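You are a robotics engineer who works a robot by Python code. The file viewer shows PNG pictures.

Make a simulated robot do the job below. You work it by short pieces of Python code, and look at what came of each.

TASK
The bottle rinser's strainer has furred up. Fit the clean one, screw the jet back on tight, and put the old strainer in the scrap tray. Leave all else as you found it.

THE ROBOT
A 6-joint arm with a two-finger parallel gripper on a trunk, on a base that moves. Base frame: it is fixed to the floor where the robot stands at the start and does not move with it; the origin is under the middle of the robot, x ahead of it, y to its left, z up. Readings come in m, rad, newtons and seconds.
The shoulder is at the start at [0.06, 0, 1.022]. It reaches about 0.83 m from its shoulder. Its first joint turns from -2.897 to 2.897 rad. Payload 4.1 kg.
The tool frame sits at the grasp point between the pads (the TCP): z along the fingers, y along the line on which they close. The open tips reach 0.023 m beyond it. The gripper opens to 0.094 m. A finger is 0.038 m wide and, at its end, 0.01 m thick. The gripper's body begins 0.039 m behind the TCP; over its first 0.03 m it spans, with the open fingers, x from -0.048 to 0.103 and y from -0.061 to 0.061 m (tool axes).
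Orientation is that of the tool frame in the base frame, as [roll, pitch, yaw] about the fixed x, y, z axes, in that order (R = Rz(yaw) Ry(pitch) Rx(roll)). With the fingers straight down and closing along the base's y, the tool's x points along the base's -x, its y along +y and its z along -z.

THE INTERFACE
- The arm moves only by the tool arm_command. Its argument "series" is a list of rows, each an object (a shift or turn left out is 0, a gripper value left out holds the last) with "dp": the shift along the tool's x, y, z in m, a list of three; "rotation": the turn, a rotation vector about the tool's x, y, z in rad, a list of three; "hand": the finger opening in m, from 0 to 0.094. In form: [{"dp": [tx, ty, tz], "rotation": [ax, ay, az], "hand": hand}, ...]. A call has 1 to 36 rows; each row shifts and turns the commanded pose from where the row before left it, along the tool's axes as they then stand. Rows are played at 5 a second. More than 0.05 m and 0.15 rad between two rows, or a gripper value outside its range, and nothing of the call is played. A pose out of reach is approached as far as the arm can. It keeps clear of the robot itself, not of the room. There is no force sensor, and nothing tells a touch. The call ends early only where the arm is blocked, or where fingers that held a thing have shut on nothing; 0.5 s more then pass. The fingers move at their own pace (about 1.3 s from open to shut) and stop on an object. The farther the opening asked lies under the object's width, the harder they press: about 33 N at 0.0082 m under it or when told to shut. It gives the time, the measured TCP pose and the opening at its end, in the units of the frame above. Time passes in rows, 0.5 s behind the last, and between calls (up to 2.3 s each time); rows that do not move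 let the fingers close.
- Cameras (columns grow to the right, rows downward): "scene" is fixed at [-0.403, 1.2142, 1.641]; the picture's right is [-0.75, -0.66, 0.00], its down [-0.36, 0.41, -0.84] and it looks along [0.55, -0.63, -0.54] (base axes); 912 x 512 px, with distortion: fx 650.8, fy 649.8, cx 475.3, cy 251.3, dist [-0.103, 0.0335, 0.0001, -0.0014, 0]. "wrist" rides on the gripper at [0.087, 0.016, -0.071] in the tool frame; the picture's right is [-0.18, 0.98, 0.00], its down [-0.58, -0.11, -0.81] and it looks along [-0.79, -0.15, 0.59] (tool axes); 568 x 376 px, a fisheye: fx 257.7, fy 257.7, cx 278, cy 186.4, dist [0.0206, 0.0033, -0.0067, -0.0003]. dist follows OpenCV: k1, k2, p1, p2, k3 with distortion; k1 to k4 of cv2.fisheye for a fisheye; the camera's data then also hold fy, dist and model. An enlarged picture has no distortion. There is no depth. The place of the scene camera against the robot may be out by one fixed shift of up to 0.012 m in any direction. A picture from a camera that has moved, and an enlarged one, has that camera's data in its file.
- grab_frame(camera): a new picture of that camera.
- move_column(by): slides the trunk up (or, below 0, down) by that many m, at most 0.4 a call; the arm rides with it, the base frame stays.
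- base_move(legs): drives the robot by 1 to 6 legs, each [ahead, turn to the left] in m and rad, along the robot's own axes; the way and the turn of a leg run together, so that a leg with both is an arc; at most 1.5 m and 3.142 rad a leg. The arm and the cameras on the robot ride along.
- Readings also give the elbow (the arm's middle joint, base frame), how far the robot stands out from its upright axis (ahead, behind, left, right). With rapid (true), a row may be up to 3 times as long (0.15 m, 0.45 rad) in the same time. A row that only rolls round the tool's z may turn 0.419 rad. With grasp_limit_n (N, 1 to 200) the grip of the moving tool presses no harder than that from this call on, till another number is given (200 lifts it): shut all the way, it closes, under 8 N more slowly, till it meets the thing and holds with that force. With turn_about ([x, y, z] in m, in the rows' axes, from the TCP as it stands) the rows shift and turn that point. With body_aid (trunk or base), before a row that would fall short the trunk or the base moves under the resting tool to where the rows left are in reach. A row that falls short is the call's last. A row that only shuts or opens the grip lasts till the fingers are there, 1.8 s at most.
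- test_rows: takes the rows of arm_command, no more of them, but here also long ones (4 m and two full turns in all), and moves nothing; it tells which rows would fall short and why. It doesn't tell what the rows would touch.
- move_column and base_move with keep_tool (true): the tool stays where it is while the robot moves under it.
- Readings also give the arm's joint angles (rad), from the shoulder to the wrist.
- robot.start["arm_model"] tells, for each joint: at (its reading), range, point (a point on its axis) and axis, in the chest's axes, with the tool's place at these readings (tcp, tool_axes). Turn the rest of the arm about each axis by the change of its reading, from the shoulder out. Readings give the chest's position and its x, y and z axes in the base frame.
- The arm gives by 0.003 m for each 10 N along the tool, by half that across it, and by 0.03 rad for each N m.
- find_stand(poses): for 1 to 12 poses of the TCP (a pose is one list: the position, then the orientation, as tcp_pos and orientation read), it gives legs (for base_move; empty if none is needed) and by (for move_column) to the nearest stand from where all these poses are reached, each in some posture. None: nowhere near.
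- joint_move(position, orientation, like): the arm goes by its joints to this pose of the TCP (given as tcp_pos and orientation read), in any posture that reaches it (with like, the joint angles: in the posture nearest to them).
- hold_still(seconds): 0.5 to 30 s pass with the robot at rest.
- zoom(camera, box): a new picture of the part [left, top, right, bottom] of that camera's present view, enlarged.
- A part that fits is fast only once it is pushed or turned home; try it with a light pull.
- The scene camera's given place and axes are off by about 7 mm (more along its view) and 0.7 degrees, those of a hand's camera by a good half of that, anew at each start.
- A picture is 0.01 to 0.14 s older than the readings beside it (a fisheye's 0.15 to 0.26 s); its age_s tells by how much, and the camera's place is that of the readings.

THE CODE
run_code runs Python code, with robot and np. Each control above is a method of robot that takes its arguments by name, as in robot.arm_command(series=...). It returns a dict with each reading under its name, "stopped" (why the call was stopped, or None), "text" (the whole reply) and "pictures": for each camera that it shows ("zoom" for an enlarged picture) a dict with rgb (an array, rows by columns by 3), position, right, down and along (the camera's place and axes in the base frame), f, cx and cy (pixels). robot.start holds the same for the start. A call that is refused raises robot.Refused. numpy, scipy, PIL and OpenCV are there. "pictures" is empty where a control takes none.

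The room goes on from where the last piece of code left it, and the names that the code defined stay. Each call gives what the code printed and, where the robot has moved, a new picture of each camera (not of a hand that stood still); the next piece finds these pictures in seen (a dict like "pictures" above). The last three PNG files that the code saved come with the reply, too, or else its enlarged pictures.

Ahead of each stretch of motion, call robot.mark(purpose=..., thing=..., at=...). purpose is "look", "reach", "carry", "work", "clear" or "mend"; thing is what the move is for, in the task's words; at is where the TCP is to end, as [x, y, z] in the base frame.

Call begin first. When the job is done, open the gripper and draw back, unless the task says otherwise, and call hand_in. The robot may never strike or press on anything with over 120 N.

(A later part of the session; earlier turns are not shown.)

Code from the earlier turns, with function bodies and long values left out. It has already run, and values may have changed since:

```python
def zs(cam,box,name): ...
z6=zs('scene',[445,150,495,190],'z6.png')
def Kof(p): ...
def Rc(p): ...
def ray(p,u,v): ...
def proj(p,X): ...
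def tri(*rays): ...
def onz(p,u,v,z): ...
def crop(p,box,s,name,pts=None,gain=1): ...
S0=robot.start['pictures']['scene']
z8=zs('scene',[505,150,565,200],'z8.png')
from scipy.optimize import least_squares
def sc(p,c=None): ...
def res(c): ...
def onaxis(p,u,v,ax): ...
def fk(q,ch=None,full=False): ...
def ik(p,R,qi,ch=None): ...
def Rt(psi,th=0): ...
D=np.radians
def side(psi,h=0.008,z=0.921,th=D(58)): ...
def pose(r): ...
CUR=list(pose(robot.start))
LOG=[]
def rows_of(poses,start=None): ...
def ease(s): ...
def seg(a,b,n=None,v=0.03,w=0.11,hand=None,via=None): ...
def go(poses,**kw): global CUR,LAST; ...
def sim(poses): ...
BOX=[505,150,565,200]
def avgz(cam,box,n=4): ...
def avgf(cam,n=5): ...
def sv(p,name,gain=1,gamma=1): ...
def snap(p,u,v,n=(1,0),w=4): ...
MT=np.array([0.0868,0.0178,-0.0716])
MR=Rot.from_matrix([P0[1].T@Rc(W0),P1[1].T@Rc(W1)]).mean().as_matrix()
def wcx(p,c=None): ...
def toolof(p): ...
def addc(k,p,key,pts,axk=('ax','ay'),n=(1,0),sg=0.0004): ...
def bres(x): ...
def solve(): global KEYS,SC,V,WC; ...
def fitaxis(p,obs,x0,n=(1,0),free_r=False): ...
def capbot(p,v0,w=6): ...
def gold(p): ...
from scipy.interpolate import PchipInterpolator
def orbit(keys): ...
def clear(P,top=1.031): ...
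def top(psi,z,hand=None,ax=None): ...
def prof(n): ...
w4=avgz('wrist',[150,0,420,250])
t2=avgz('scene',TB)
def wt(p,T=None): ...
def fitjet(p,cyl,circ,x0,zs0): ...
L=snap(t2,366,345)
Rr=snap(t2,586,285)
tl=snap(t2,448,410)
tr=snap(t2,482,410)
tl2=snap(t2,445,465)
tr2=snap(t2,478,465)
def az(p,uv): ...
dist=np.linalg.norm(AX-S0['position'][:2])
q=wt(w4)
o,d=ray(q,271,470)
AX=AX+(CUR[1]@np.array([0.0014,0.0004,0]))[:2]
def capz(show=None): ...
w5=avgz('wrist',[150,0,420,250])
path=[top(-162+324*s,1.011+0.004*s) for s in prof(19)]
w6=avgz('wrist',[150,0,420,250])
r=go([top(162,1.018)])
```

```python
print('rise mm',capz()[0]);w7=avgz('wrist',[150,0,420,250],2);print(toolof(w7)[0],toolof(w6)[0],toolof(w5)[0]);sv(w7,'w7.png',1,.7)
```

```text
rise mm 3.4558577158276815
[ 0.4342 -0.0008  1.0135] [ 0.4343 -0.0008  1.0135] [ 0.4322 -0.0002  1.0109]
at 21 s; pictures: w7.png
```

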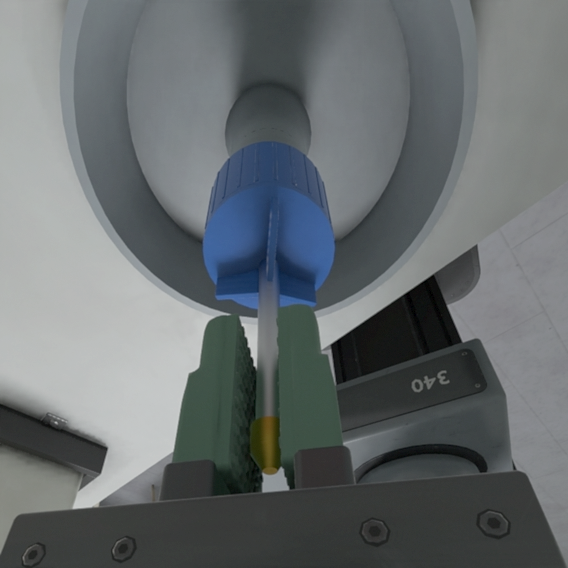

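```python
r=robot.hold_still(seconds=0.5);print(r['t'],r['tcp_pos'],r['joint angles'])
print('rise mm',capz()[0])
```

```text
21.9 [0.4347, -0.0026, 1.0144] [0.012, 0.096, 0.0, 2.005, 0.002, 1.045, -2.845]
rise mm 3.4767361686557363
at 22 s; pictures: scene, wrist, 126_zoom.png, 127_zoom.png, 128_zoom.png
```

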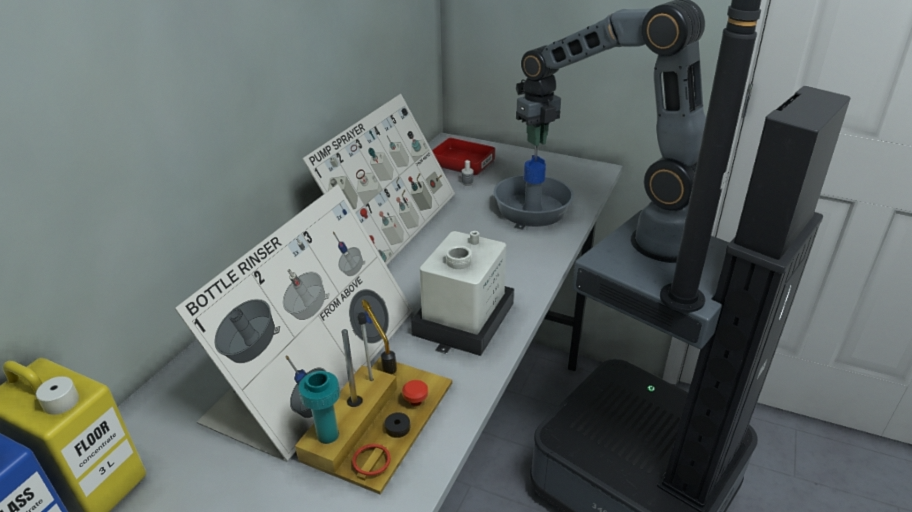

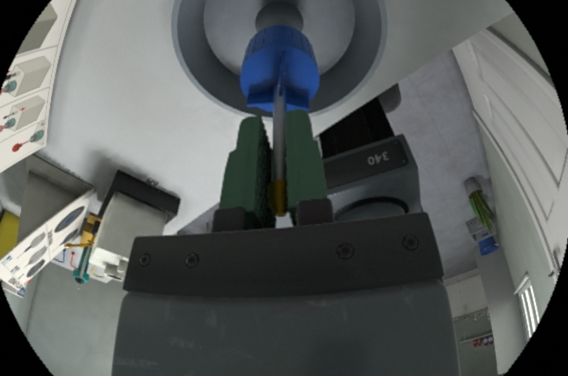

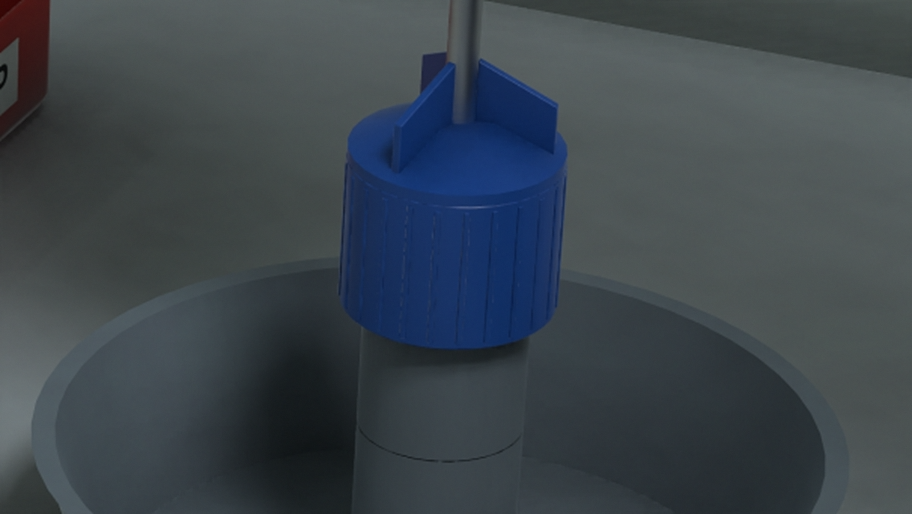

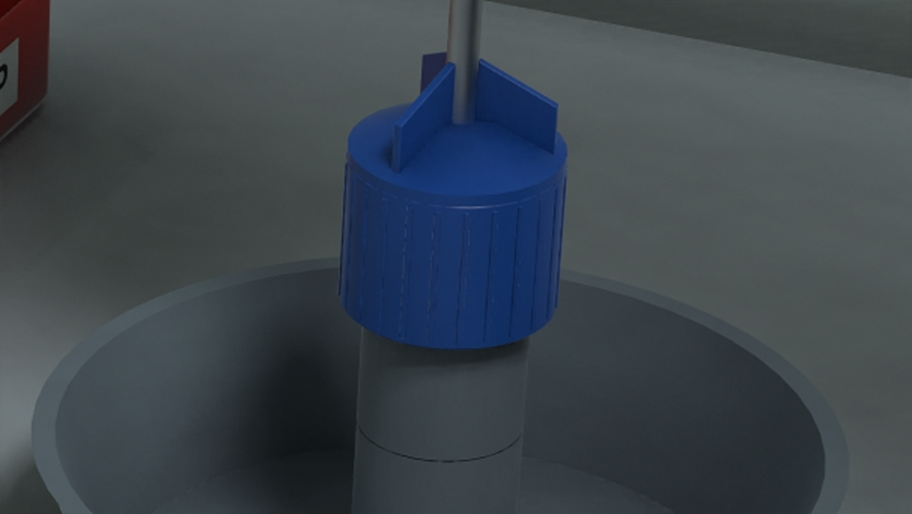

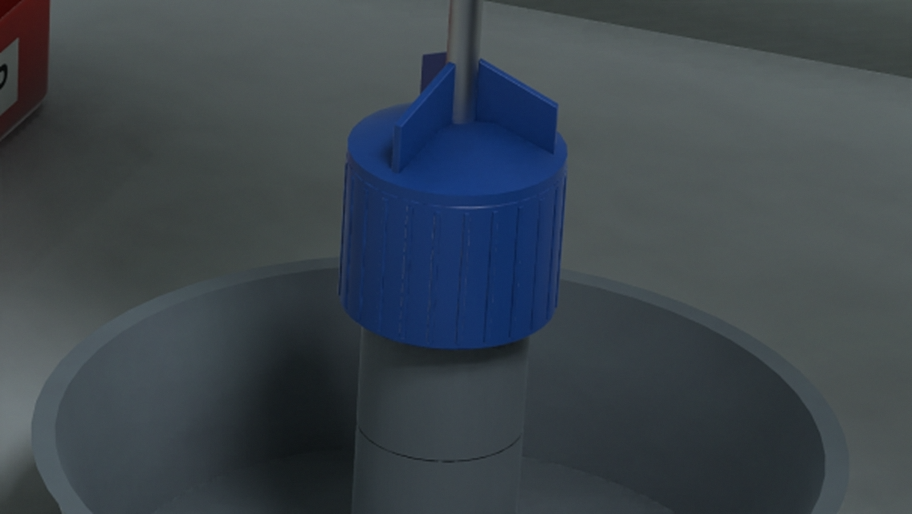

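```python
robot.mark(purpose='work',thing='jet',at=[float(AX[0]),float(AX[1]),1.019])
r=go([top(162,1.0138,0.022)]+[top(162-324*s,1.0138) for s in prof(17)]+[top(-162,1.0138,0.0)])
print('rise mm',capz()[0])
w8=avgz('wrist',[150,0,420,250],2);sv(w8,'w8.png',1,.7)
if 0.003<r['opening']<0.014: r=go([top(-162+324*s,1.0138+0.0052*s) for s in prof(19)])
print('rise mm',capz('b2.png')[0])
w9=avgz('wrist',[150,0,420,250],2);sv(w9,'w9.png',1,.7)
```

```text
t 26.8 stop None tcp [ 0.4352 -0.0043  1.0123] err [-0.0003 -0.0014 -0.0015] roterr [ 0.0019  0.0027 -0.0032] open 0.0098 q [0.01, 0.094, 0.0, 2.007, 0.002, 1.044, 2.819]
rise mm 3.4071402089840275
t 31.0 stop None tcp [ 0.434  -0.003   1.0155] err [-0.0015 -0.0001 -0.0035] roterr [0.0001 0.0021 0.0032] open 0.0098 q [0.01, 0.091, 0.0, 2.002, 0.0, 1.051, -2.843]
rise mm 6.112072677705749
at 31 s; pictures: scene, wrist, w8.png, b2.png, w9.png
```

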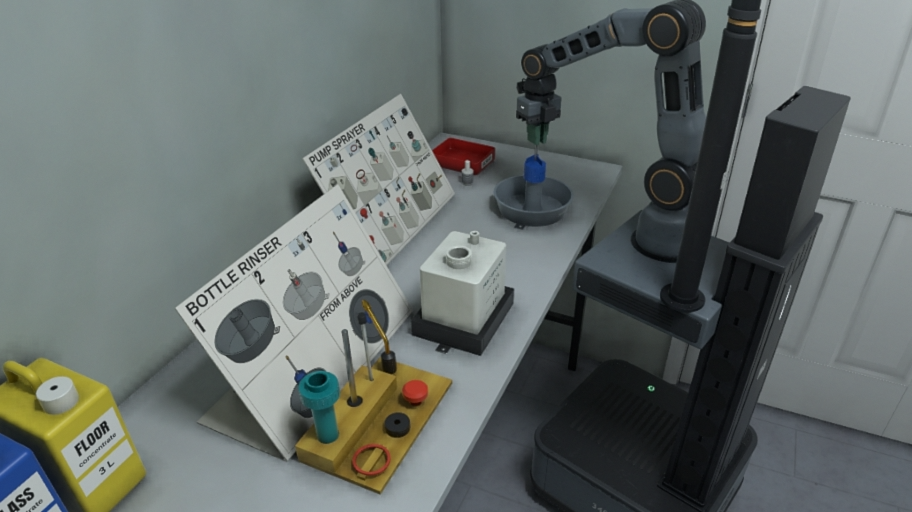

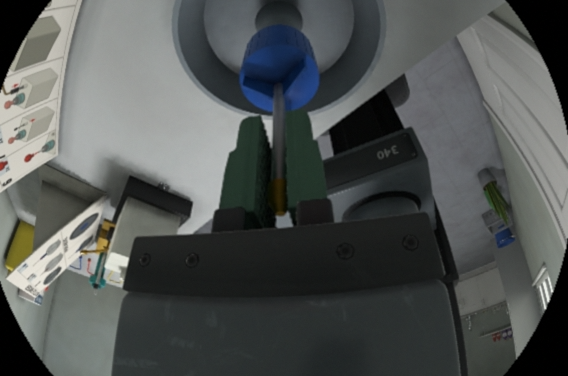

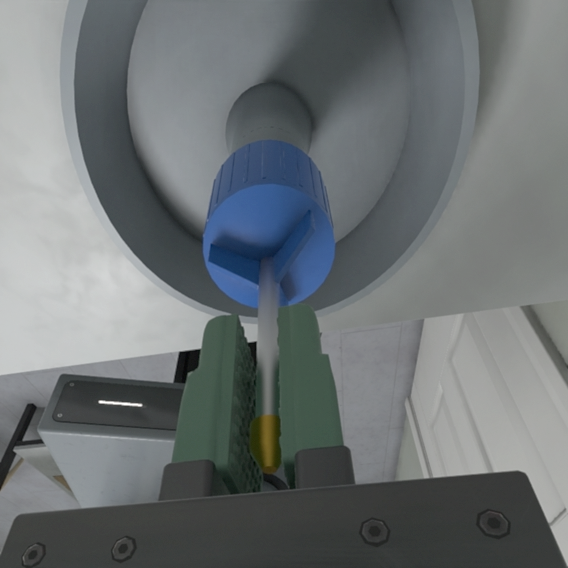

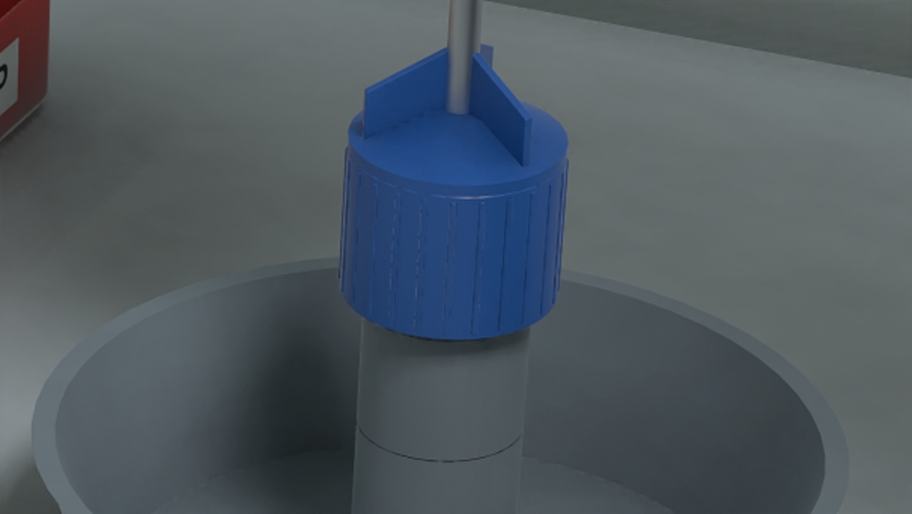

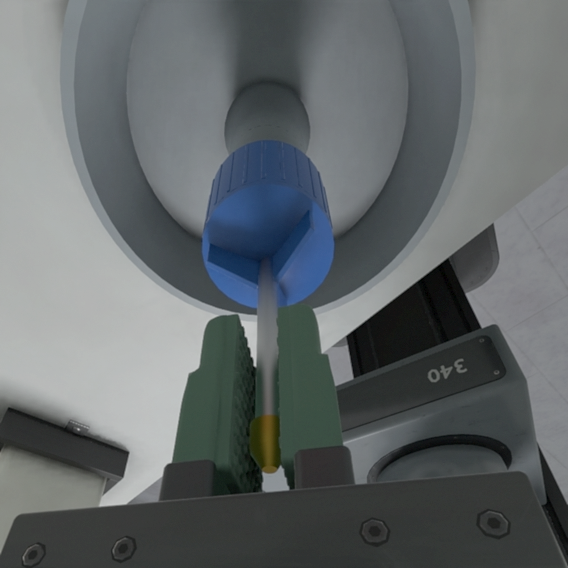

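```python
robot.mark(purpose='work',thing='jet',at=[float(AX[0]),float(AX[1]),1.021])
r=go([top(162,1.0165,0.022)]+[top(162-324*s,1.0165) for s in prof(17)]+[top(-162,1.0165,0.0)])
h0=capz()[0];print('rise mm',h0)
w8=avgz('wrist',[150,0,420,250],2);sv(w8,'w8.png',1,.7)
if 0.003<r['opening']<0.014: r=go([top(-162+192*s,1.0165+0.0045*s) for s in prof(12)])
h1=capz('b2.png')[0];print('rise mm',h1)
w9=avgz('wrist',[150,0,420,250],2);sv(w9,'w9.png',1,.7)
```

```text
t 35.8 stop None tcp [ 0.4334 -0.0045  1.0153] err [-0.0021 -0.0016 -0.0012] roterr [ 0.0031 -0.0011 -0.0032] open 0.0097 q [0.01, 0.089, 0.0, 2.007, 0.002, 1.044, 2.819]
rise mm 6.09123046129012
t 38.6 stop None tcp [ 0.4353 -0.0028  1.016 ] err [-0.0002  0.0001 -0.005 ] roterr [-0.002   0.0023  0.005 ] open 0.0097 q [0.009, 0.091, 0.0, 1.998, 0.0, 1.054, -0.534]
rise mm 7.71606354319021
at 39 s; pictures: scene, wrist, w8.png, b2.png, w9.png
```

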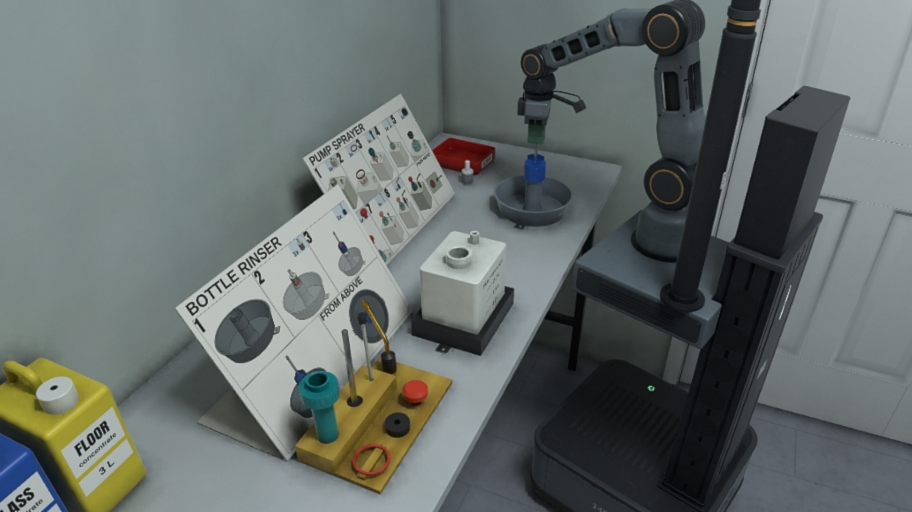

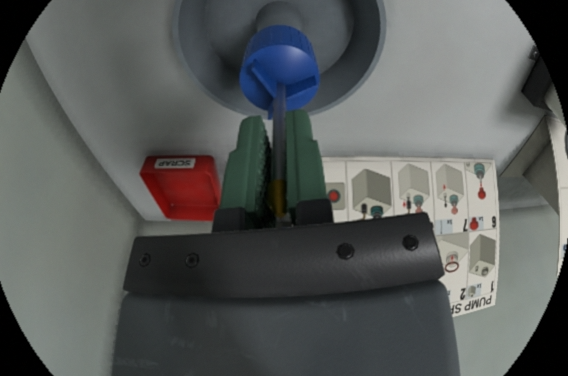

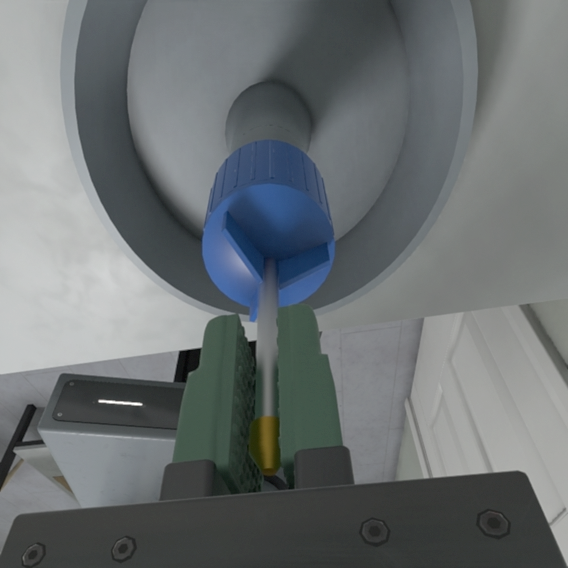

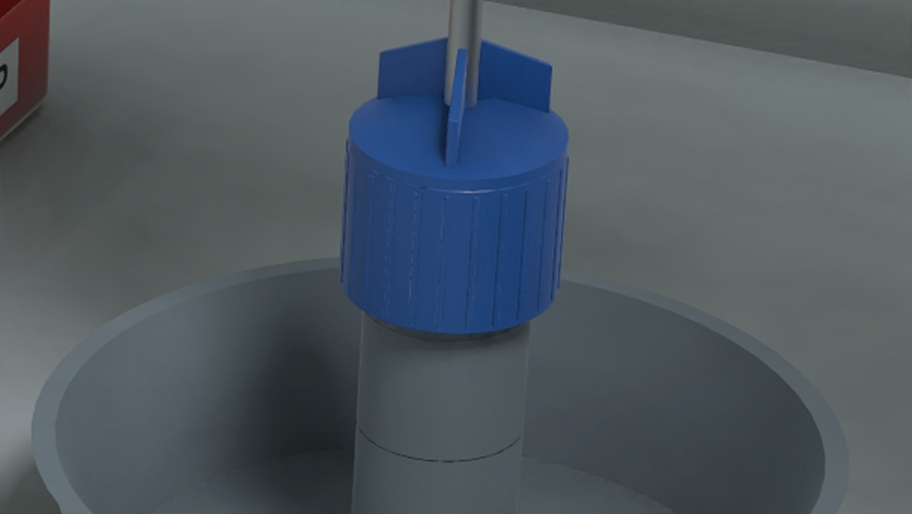

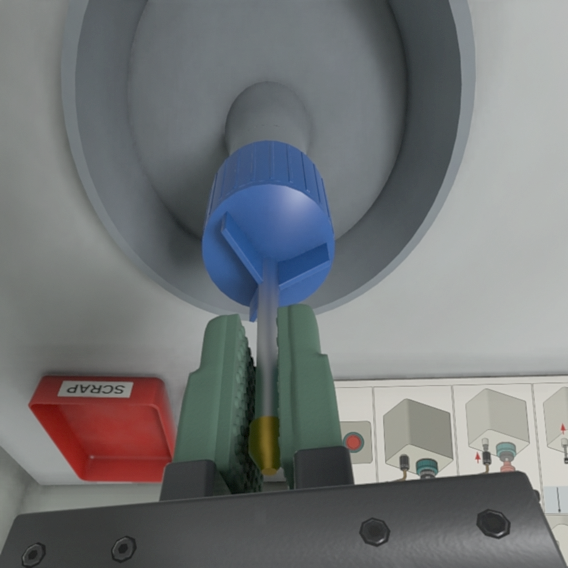

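```python
robot.mark(purpose='work',thing='jet',at=[float(AX[0]),float(AX[1]),1.022])
r=go([top(30+136*s,1.021+0.0011*s) for s in prof(9)])
h2=capz('b2.png')[0];print('rise mm',h2,'thread',h1+136/120)
w9=avgz('wrist',[150,0,420,250],2);sv(w9,'w9.png',1,.7)
```

```text
t 41.0 stop None tcp [ 0.4329 -0.0038  1.0178] err [-0.0026 -0.0009 -0.0043] roterr [0.0023 0.0067 0.0033] open 0.0097 q [0.01, 0.087, 0.0, 1.998, 0.002, 1.061, -2.911]
rise mm 8.888471750559956 thread 8.849396876523544
at 41 s; pictures: scene, wrist, b2.png, w9.png
```

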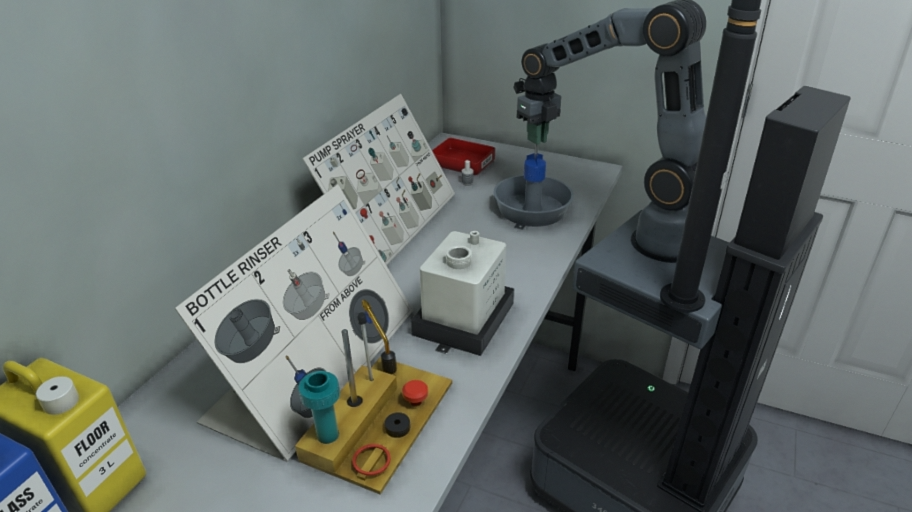

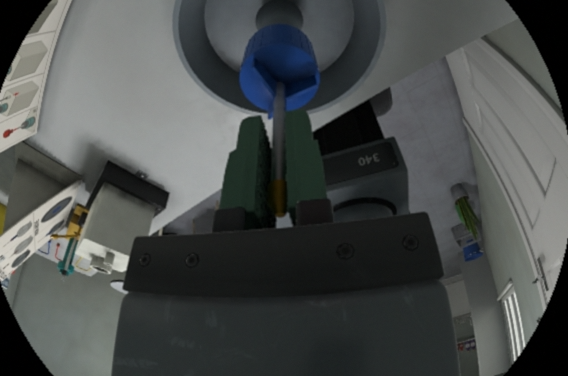

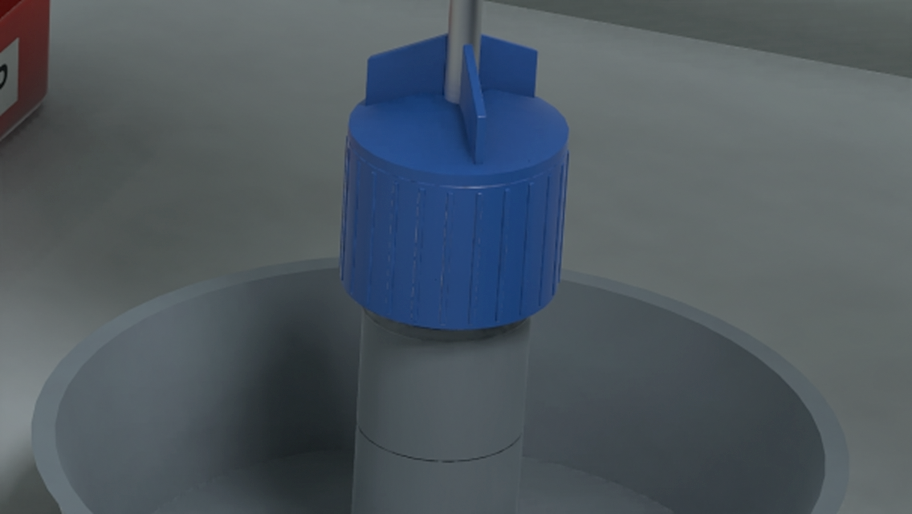

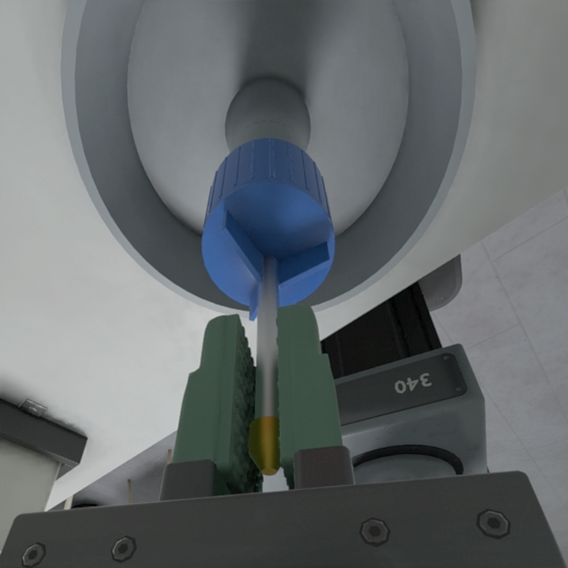

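```python
robot.mark(purpose='work',thing='jet',at=[float(AX[0]),float(AX[1]),1.0235])
r=go([top(166,1.0195,0.022)]+[top(166-328*s,1.0195) for s in prof(17)]+[top(-162,1.0195,0.0)])
h0=capz()[0];print('rise mm',h0)
w8=avgz('wrist',[150,0,420,250],2);sv(w8,'w8.png',1,.7)
if 0.003<r['opening']<0.014: r=go([top(-162+152*s,1.0195+0.004*s) for s in prof(10)])
h1=capz('b2.png')[0];print('rise mm',h1,'thread',h0+152/120)
w9=avgz('wrist',[150,0,420,250],2);sv(w9,'w9.png',1,.7)
```

```text
t 45.6 stop None tcp [ 0.4341 -0.0044  1.018 ] err [-0.0014 -0.0015 -0.0015] roterr [ 0.0022  0.0017 -0.0052] open 0.0101 q [0.01, 0.087, 0.0, 1.998, 0.002, 1.058, 2.82]
rise mm 8.846863318920594
t 48.0 stop None tcp [ 0.4332 -0.004   1.0214] err [-0.0023 -0.0011 -0.0021] roterr [-0.0003 -0.005  -0.0011] open 0.0101 q [0.012, 0.079, 0.0, 1.998, 0.002, 1.059, 0.161]
rise mm 11.853594530088497 thread 10.11352998558726
at 48 s; pictures: scene, wrist, w8.png, b2.png, w9.png
```

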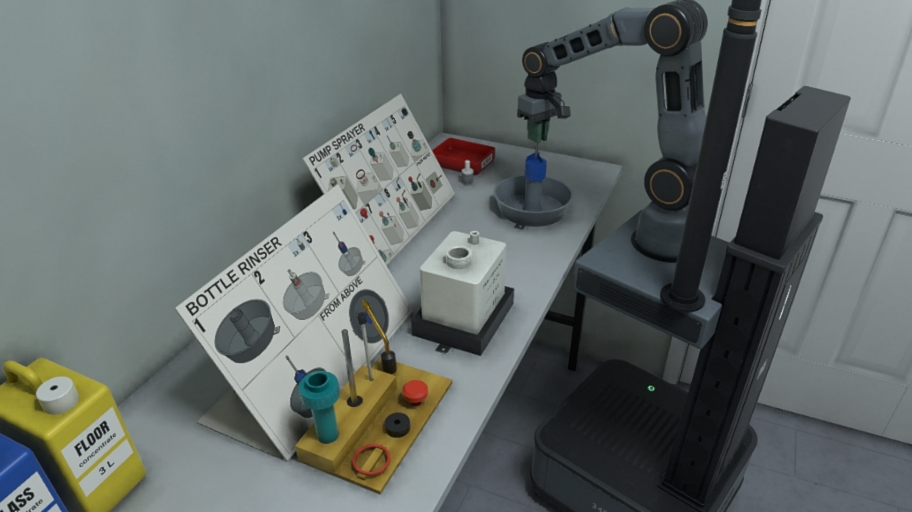

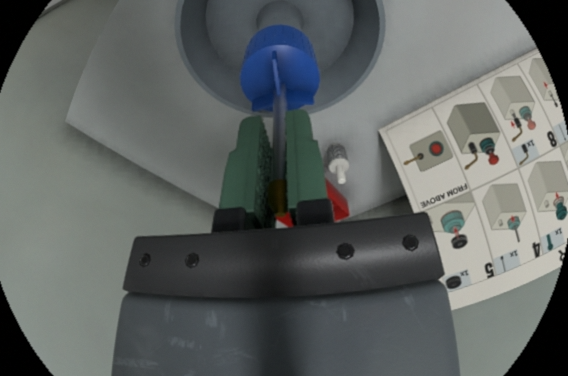

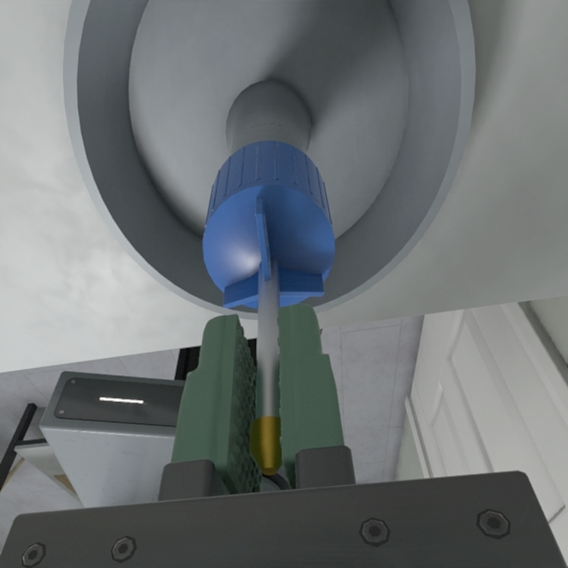

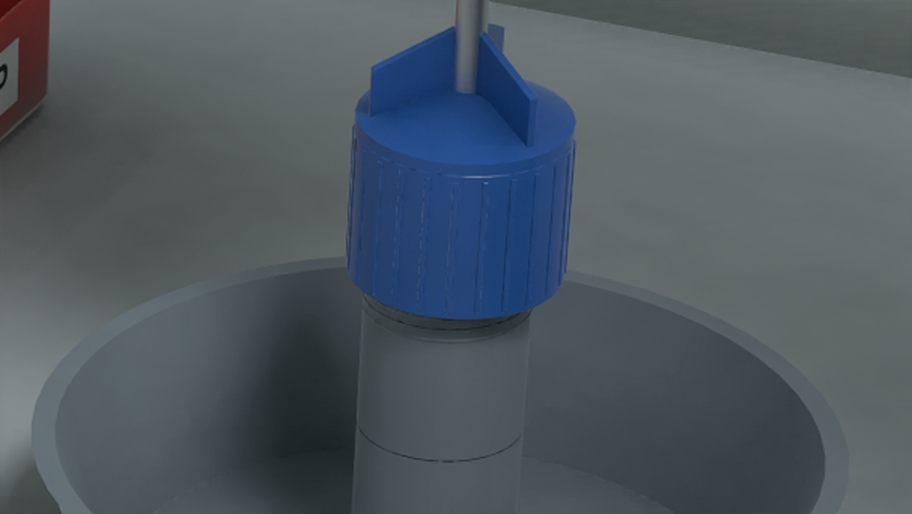

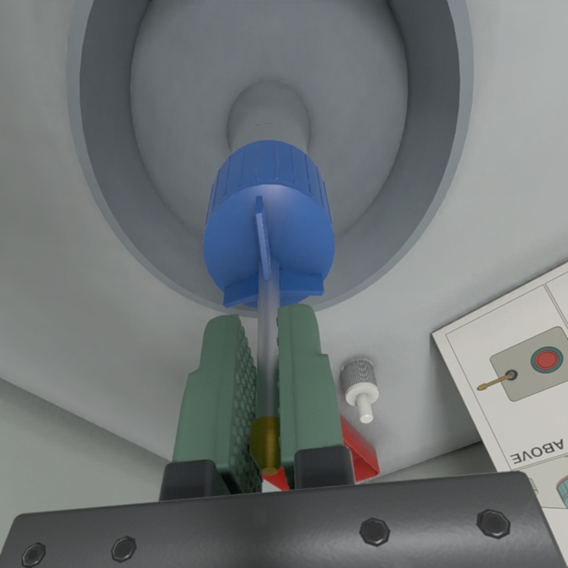

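```python
def spline(keys,R0_=None,hand=None):
    # keys: [row, x,y,z, psi,theta, hand]
    K=np.array(keys,float);f=PchipInterpolator(K[:,0],K[:,1:]);out=[]
    for i in range(1,int(K[-1,0])+1):
        v=f(i);out.append((v[:3],Rt(D(v[3]),D(v[4])),float(np.clip(v[5],0,.094)) if len(v)>5 else None))
    return out
print(onaxis(sc(z6),352,428,np.array([V['stx'],V['sty']])),onaxis(sc(z8),339,308,np.array([V['ax'],V['ay']])))
JP=np.array([0.415,-0.18])
path=spline([[0,*AX,1.0235,-10,0],[1,*AX,1.031,-10,0],[4,*AX,1.068,-10,0],[6,AX[0]-.003,-0.03,1.075,-10,0],[11,JP[0]+.002,-.165,1.03,-10,0],[13,*JP,0.985,-10,0],[16,*JP,0.936,-10,0],[18,*JP,0.927,-10,0]])
robot.mark(purpose='carry',thing='jet',at=[float(x) for x in path[-1][0]])
r=go(path)
w10=avgz('wrist',[150,0,420,250],2);sv(w10,'w10.png',1,.7)
a4=avgz('scene',[510,130,610,210],3);sv(a4,'a4.png',1,.8)
b3=avgz('scene',BOX);sv(b3,'b3.png',1,.8)
```

```text
[0.6683 0.0079 0.8004] [0.4551 0.0127 0.8852]
t 51.9 stop None tcp [ 0.4134 -0.1795  0.9245] err [-0.0016  0.0005 -0.0025] roterr [-0.0022  0.0024 -0.0021] open 0.0101 q [0.471, 0.305, 0.0, 2.028, -0.002, 0.812, -0.293]
at 52 s; pictures: scene, wrist, w10.png, a4.png, b3.png
```

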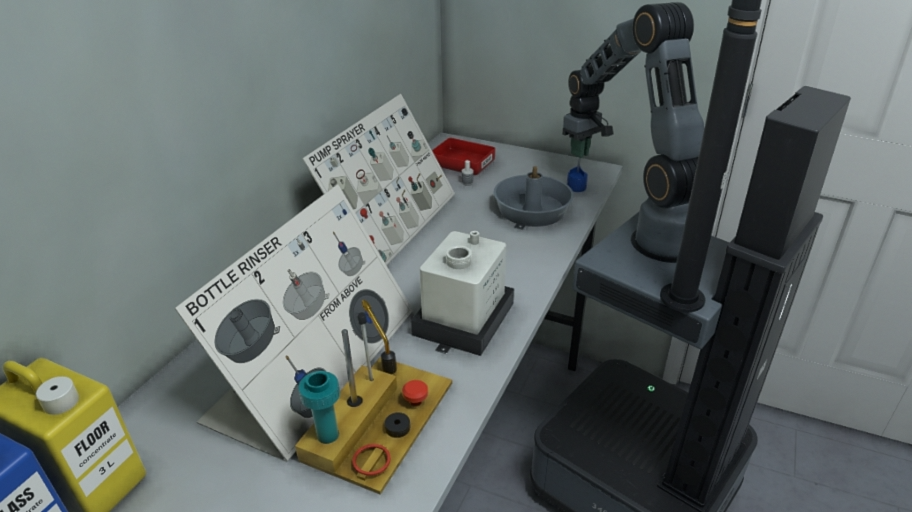

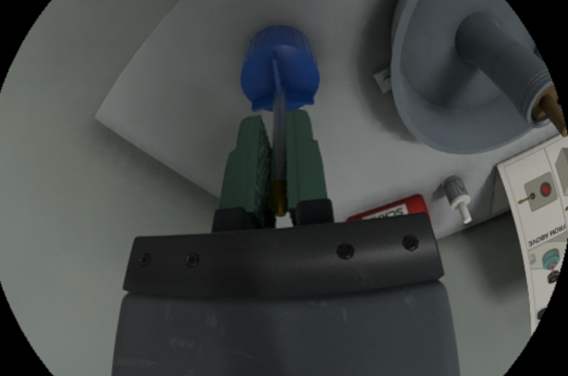

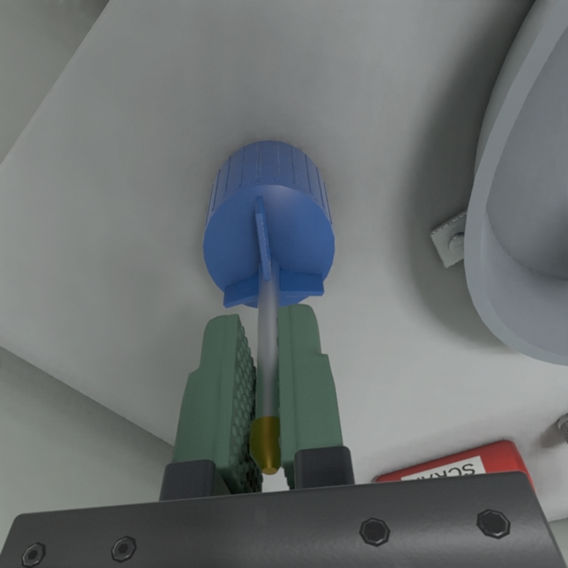

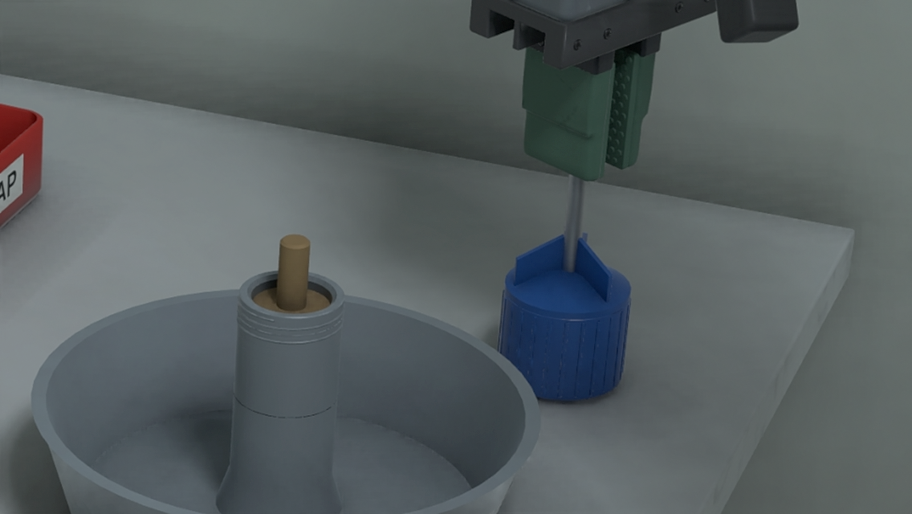

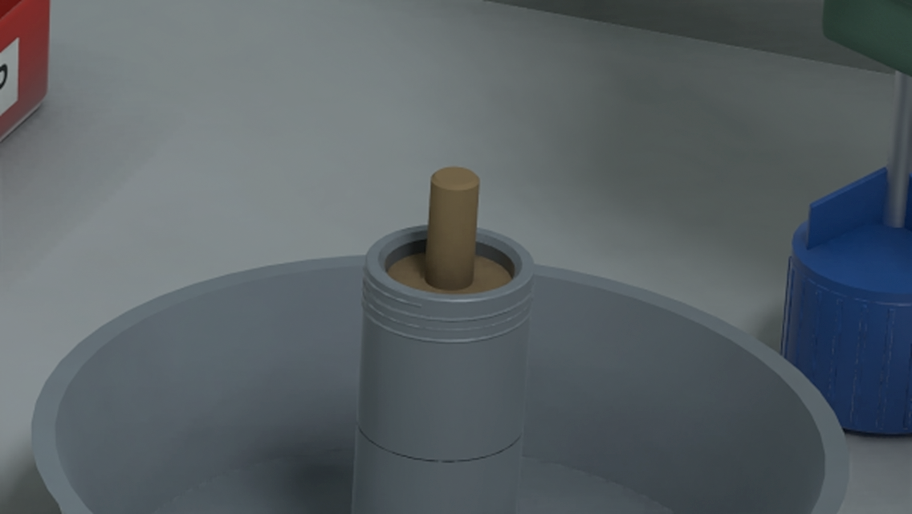

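```python
j1=avgz('scene',[560,172,596,198],4);sv(j1,'j1.png',1.2,.7)
A=np.array([V['ax'],V['ay']])
for n,uv in (('stem top',(455,175)),('neck L',(364,258)),('neck R',(535,266)),('bore L',(385,259)),('bore R',(515,265)),('stem base',(450,279))):
    X=onaxis(sc(b3),*uv,A);print(n,X,np.linalg.norm(X[:2]-A))
w11=avgz('wrist',[340,120,520,240],3);sv(w11,'w11.png',1,.7)
w12=avgz('wrist',[70,90,130,150],3);sv(w12,'w12.png',1,.7)
print([ (i,list(x['pictures'])) for i,x in enumerate(LOG)][-5:])
```

```text
stem top [ 0.4335 -0.0027  0.923 ] 3.130383725986703e-05
neck L [0.4507 0.0094 0.8992] 0.021030818375661633
neck R [ 0.416  -0.0144  0.8996] 0.021115393539978437
bore L [0.4465 0.0064 0.8992] 0.015845118629916385
bore R [ 0.4201 -0.0117  0.8995] 0.016195419270173844
stem base [ 0.4332 -0.003   0.8946] 0.00046060852678656044
[(11, []), (12, []), (13, []), (14, []), (15, [])]
at 52 s; pictures: j1.png, w11.png, w12.png
```

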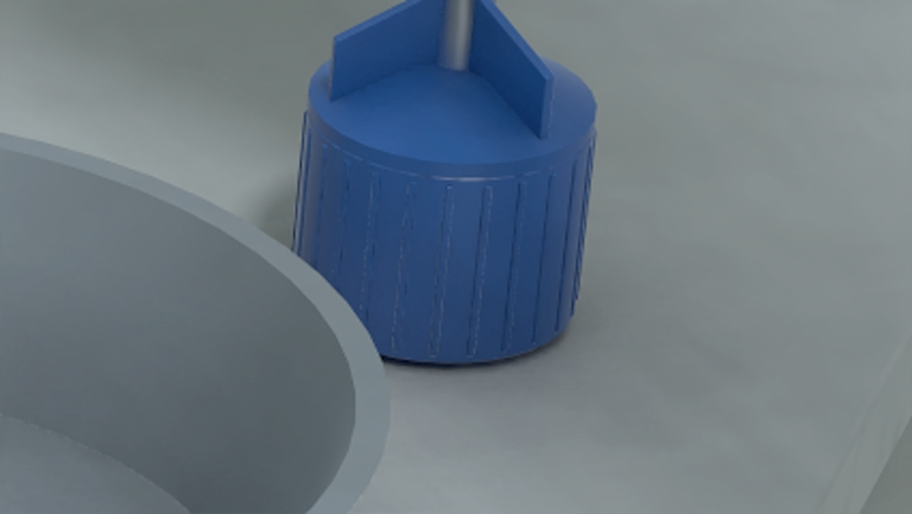

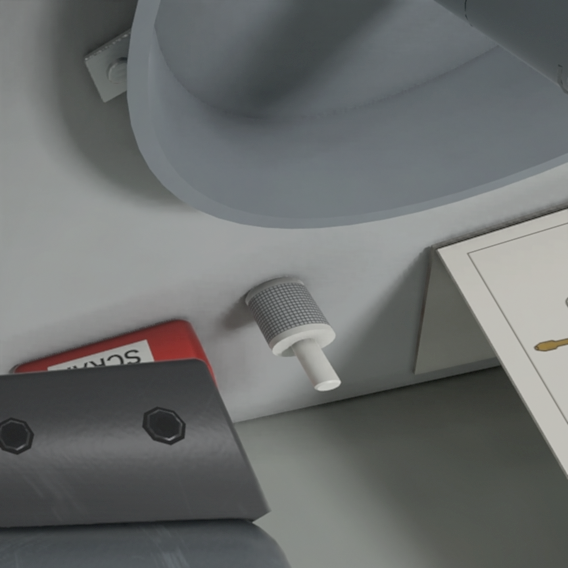

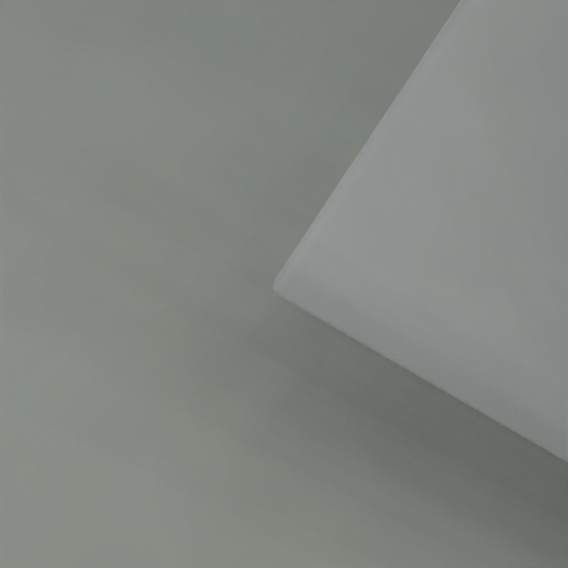

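```python
B=np.array([0.0015,0.0004,0.0018]);CUR[0]=CUR[0]-B;AX=AX-B[:2];JP=JP-B[:2]
ZJ=CUR[0][2]-0.001;print(AX,JP,ZJ)
robot.mark(purpose='clear',thing='jet',at=[float(JP[0]),float(JP[1]),float(ZJ)])
r=go([top(-10,ZJ,None,JP),top(-10,ZJ,0.035,JP)])
path=spline([[0,*JP,ZJ,-10,0],[1,*JP,ZJ+.012,-10,0],[3,*JP,ZJ+.058,-8,0],[5,JP[0]+.004,-.14,1.0,0,4],[9,AX[0]-.001,-.02,.985,17,13],[11,*AX,.958,20,15],[13,*AX,.936,20,15]])
robot.mark(purpose='reach',thing='old strainer',at=[float(AX[0]),float(AX[1]),0.93])
r=go(path)
WB=[170,20,390,220]
w13=avgz('wrist',WB,3);sv(w13,'w13.png',1,.7)
a5=avgz('scene',[505,130,605,210],3);sv(a5,'a5.png',1,.8)
```

```text
[ 0.434  -0.0033] [ 0.4135 -0.1804] 0.9242
t 52.7 stop None tcp [ 0.4136 -0.1797  0.9238] err [ 0.0001  0.0007 -0.0004] roterr [-0.0022  0.0024 -0.0021] open 0.0351 q [0.471, 0.309, 0.0, 2.028, -0.002, 0.806, -0.293]
t 55.7 stop None tcp [ 0.435  -0.0038  0.934 ] err [ 0.001  -0.0005 -0.002 ] roterr [-0.0001 -0.0013  0.0004] open 0.0351 q [0.059, 0.127, 0.0, 2.264, 0.211, 0.518, -0.579]
at 56 s; pictures: scene, wrist, w13.png, a5.png
```

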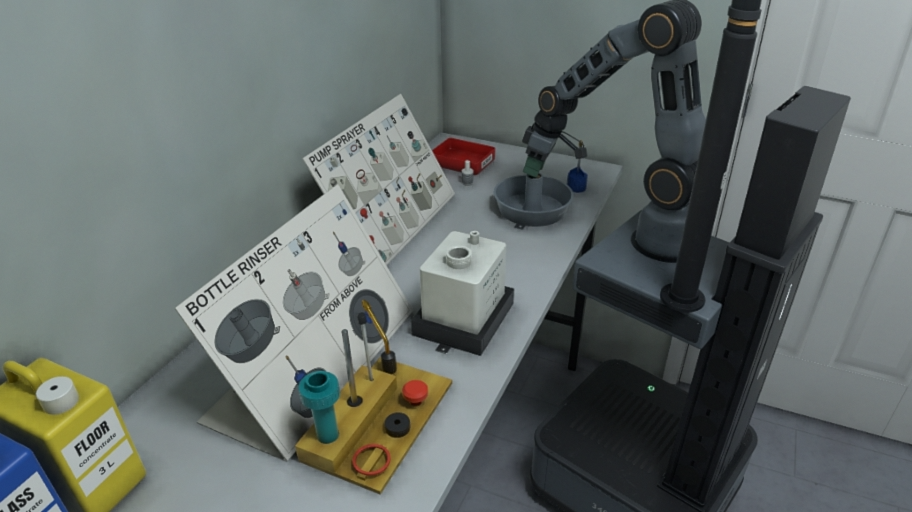

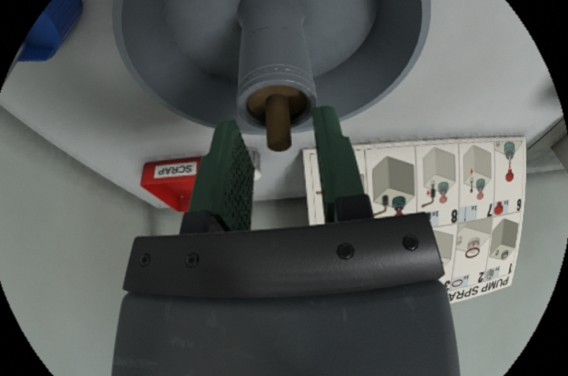

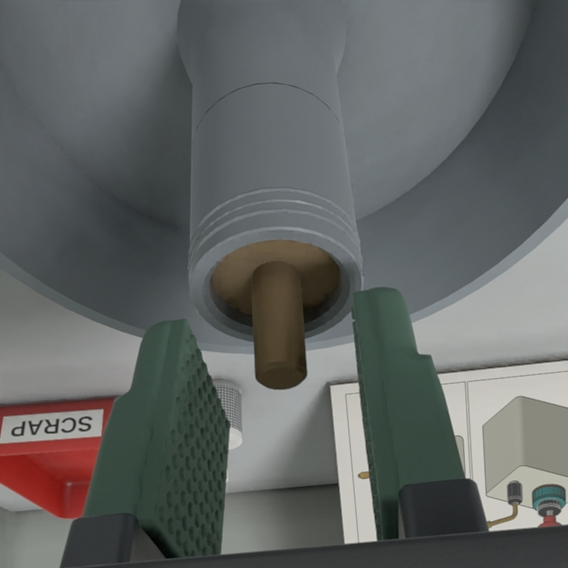

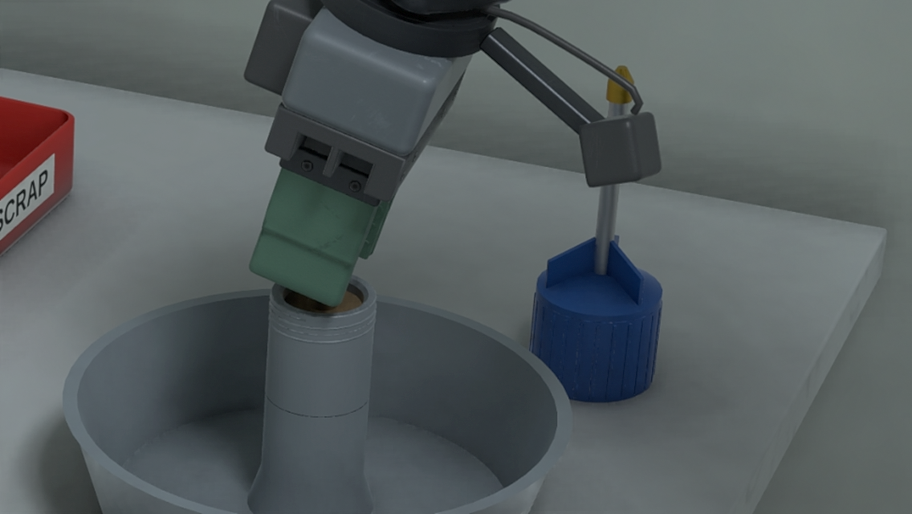

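```python
def fitrel(p,R,cyl,circ,x0,zs0,w=3):
    q=wt(p,(np.zeros(3),R))
    A=[(ray(q,*snap(p,*uv,w=w)),rad) for uv,rad in cyl]
    B=[(ray(q,*(snap(p,*uv,n=n,w=w) if n else uv)),rad,k) for uv,n,rad,k in circ]
    def f(x):
        out=[]
        for (o,d),rad in A:
            dd=d[:2]/np.linalg.norm(d[:2]);e=x[:2]-o[:2];out.append(abs(dd[0]*e[1]-dd[1]*e[0])-rad)
        for (o,d),rad,k in B:
            X=o+d*(x[2+k]-o[2])/d[2];out.append(np.linalg.norm(X[:2]-x[:2])-rad)
        return np.array(out)*1000
    s=least_squares(f,np.r_[x0,zs0],x_scale=1e-3,loss='soft_l1',f_scale=.2);return s.x,s.fun.round(2)
def circ(c,r,n=60): a=np.linspace(0,2*np.pi,n,endpoint=False);return np.c_[c[0]+r*np.cos(a),c[1]+r*np.sin(a),np.full(n,c[2])]
x,f=fitrel(w13,CUR[1],[((191,130),.021),((190,200),.021),((343,120),.021),((352,190),.021)],[((270,82.5),None,.021,0),((225,95),None,.021,0),((315,96),None,.021,0)],[0,0],[-.08]);print(x,f)
xs,f=fitrel(w13,CUR[1],[((252,310),.006),((255,360),.006),((303,300),.006),((306,360),.006)],[],[0,0],[]);print(xs,f)
q=wt(w13,(np.zeros(3),CUR[1]))
zt=x[2]+0.0455
pts=proj(q,np.r_[circ(x,.021),circ([*x[:2],zt],.021),circ([*x[:2],zt],.0162),circ([*x[:2],zt+.0235],.005)])
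crop(w13,[150,60,420,400],3,'c.png',pts=pts,gain=1.8)
```

```text
[-0.001  -0.     -0.0838] [-0.   -0.01  0.02 -0.    0.    0.03 -0.03]
[-0.0013 -0.    ] [ 0.06 -0.06  0.07 -0.08]
at 56 s; pictures: c.png
```

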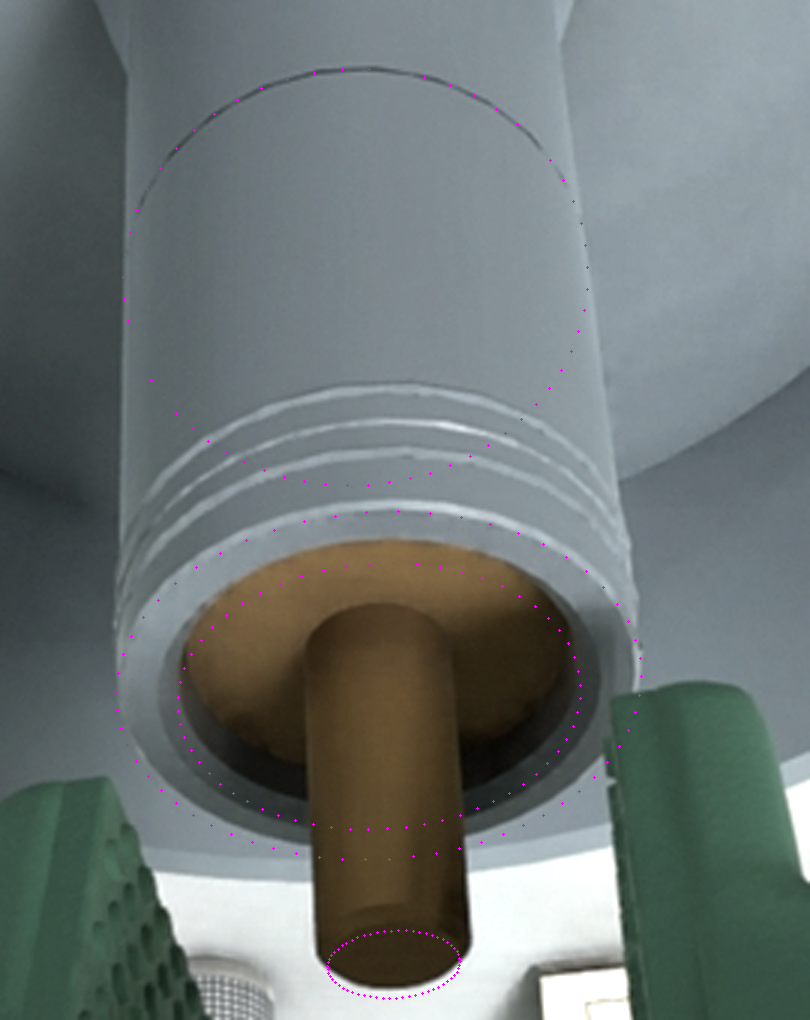

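```python
RS=Rt(D(20),D(15))
PS=np.r_[AX+np.array([-0.001,0]),0.930]
r=go([(PS+[0,0,.002],RS,0.035),(PS,RS,None),(PS,RS,0.0)])
w14=avgz('wrist',WB,3);sv(w14,'w14.png',1,.7)
b4=avgz('scene',BOX,3)
robot.mark(purpose='carry',thing='old strainer',at=[float(PS[0]),float(PS[1]),0.988])
if 0.007<r['opening']<0.014: r=go([(PS+[0,0,dz],RS,None) for dz in (.004,.012,.024,.038,.05,.058)])
w15=avgz('wrist',WB,3);sv(w15,'w15.png',1,.7)
SB=[505,140,565,190]
b5=avgz('scene',SB,3);sv(b5,'b5.png',1,.8)
```

```text
t 57.3 stop None tcp [ 0.4359 -0.0033  0.928 ] err [ 0.0029  0.     -0.002 ] roterr [-0.0001 -0.0013  0.0004] open 0.0104 q [0.059, 0.138, 0.0, 2.269, 0.216, 0.501, -0.586]
t 59.0 stop None tcp [ 0.4342 -0.0043  0.9894] err [ 0.0012 -0.001   0.0014] roterr [-0.0019 -0.002  -0.0001] open 0.0104 q [0.063, 0.01, 0.0, 2.206, 0.164, 0.689, -0.525]
at 59 s; pictures: scene, wrist, w14.png, w15.png, b5.png
```

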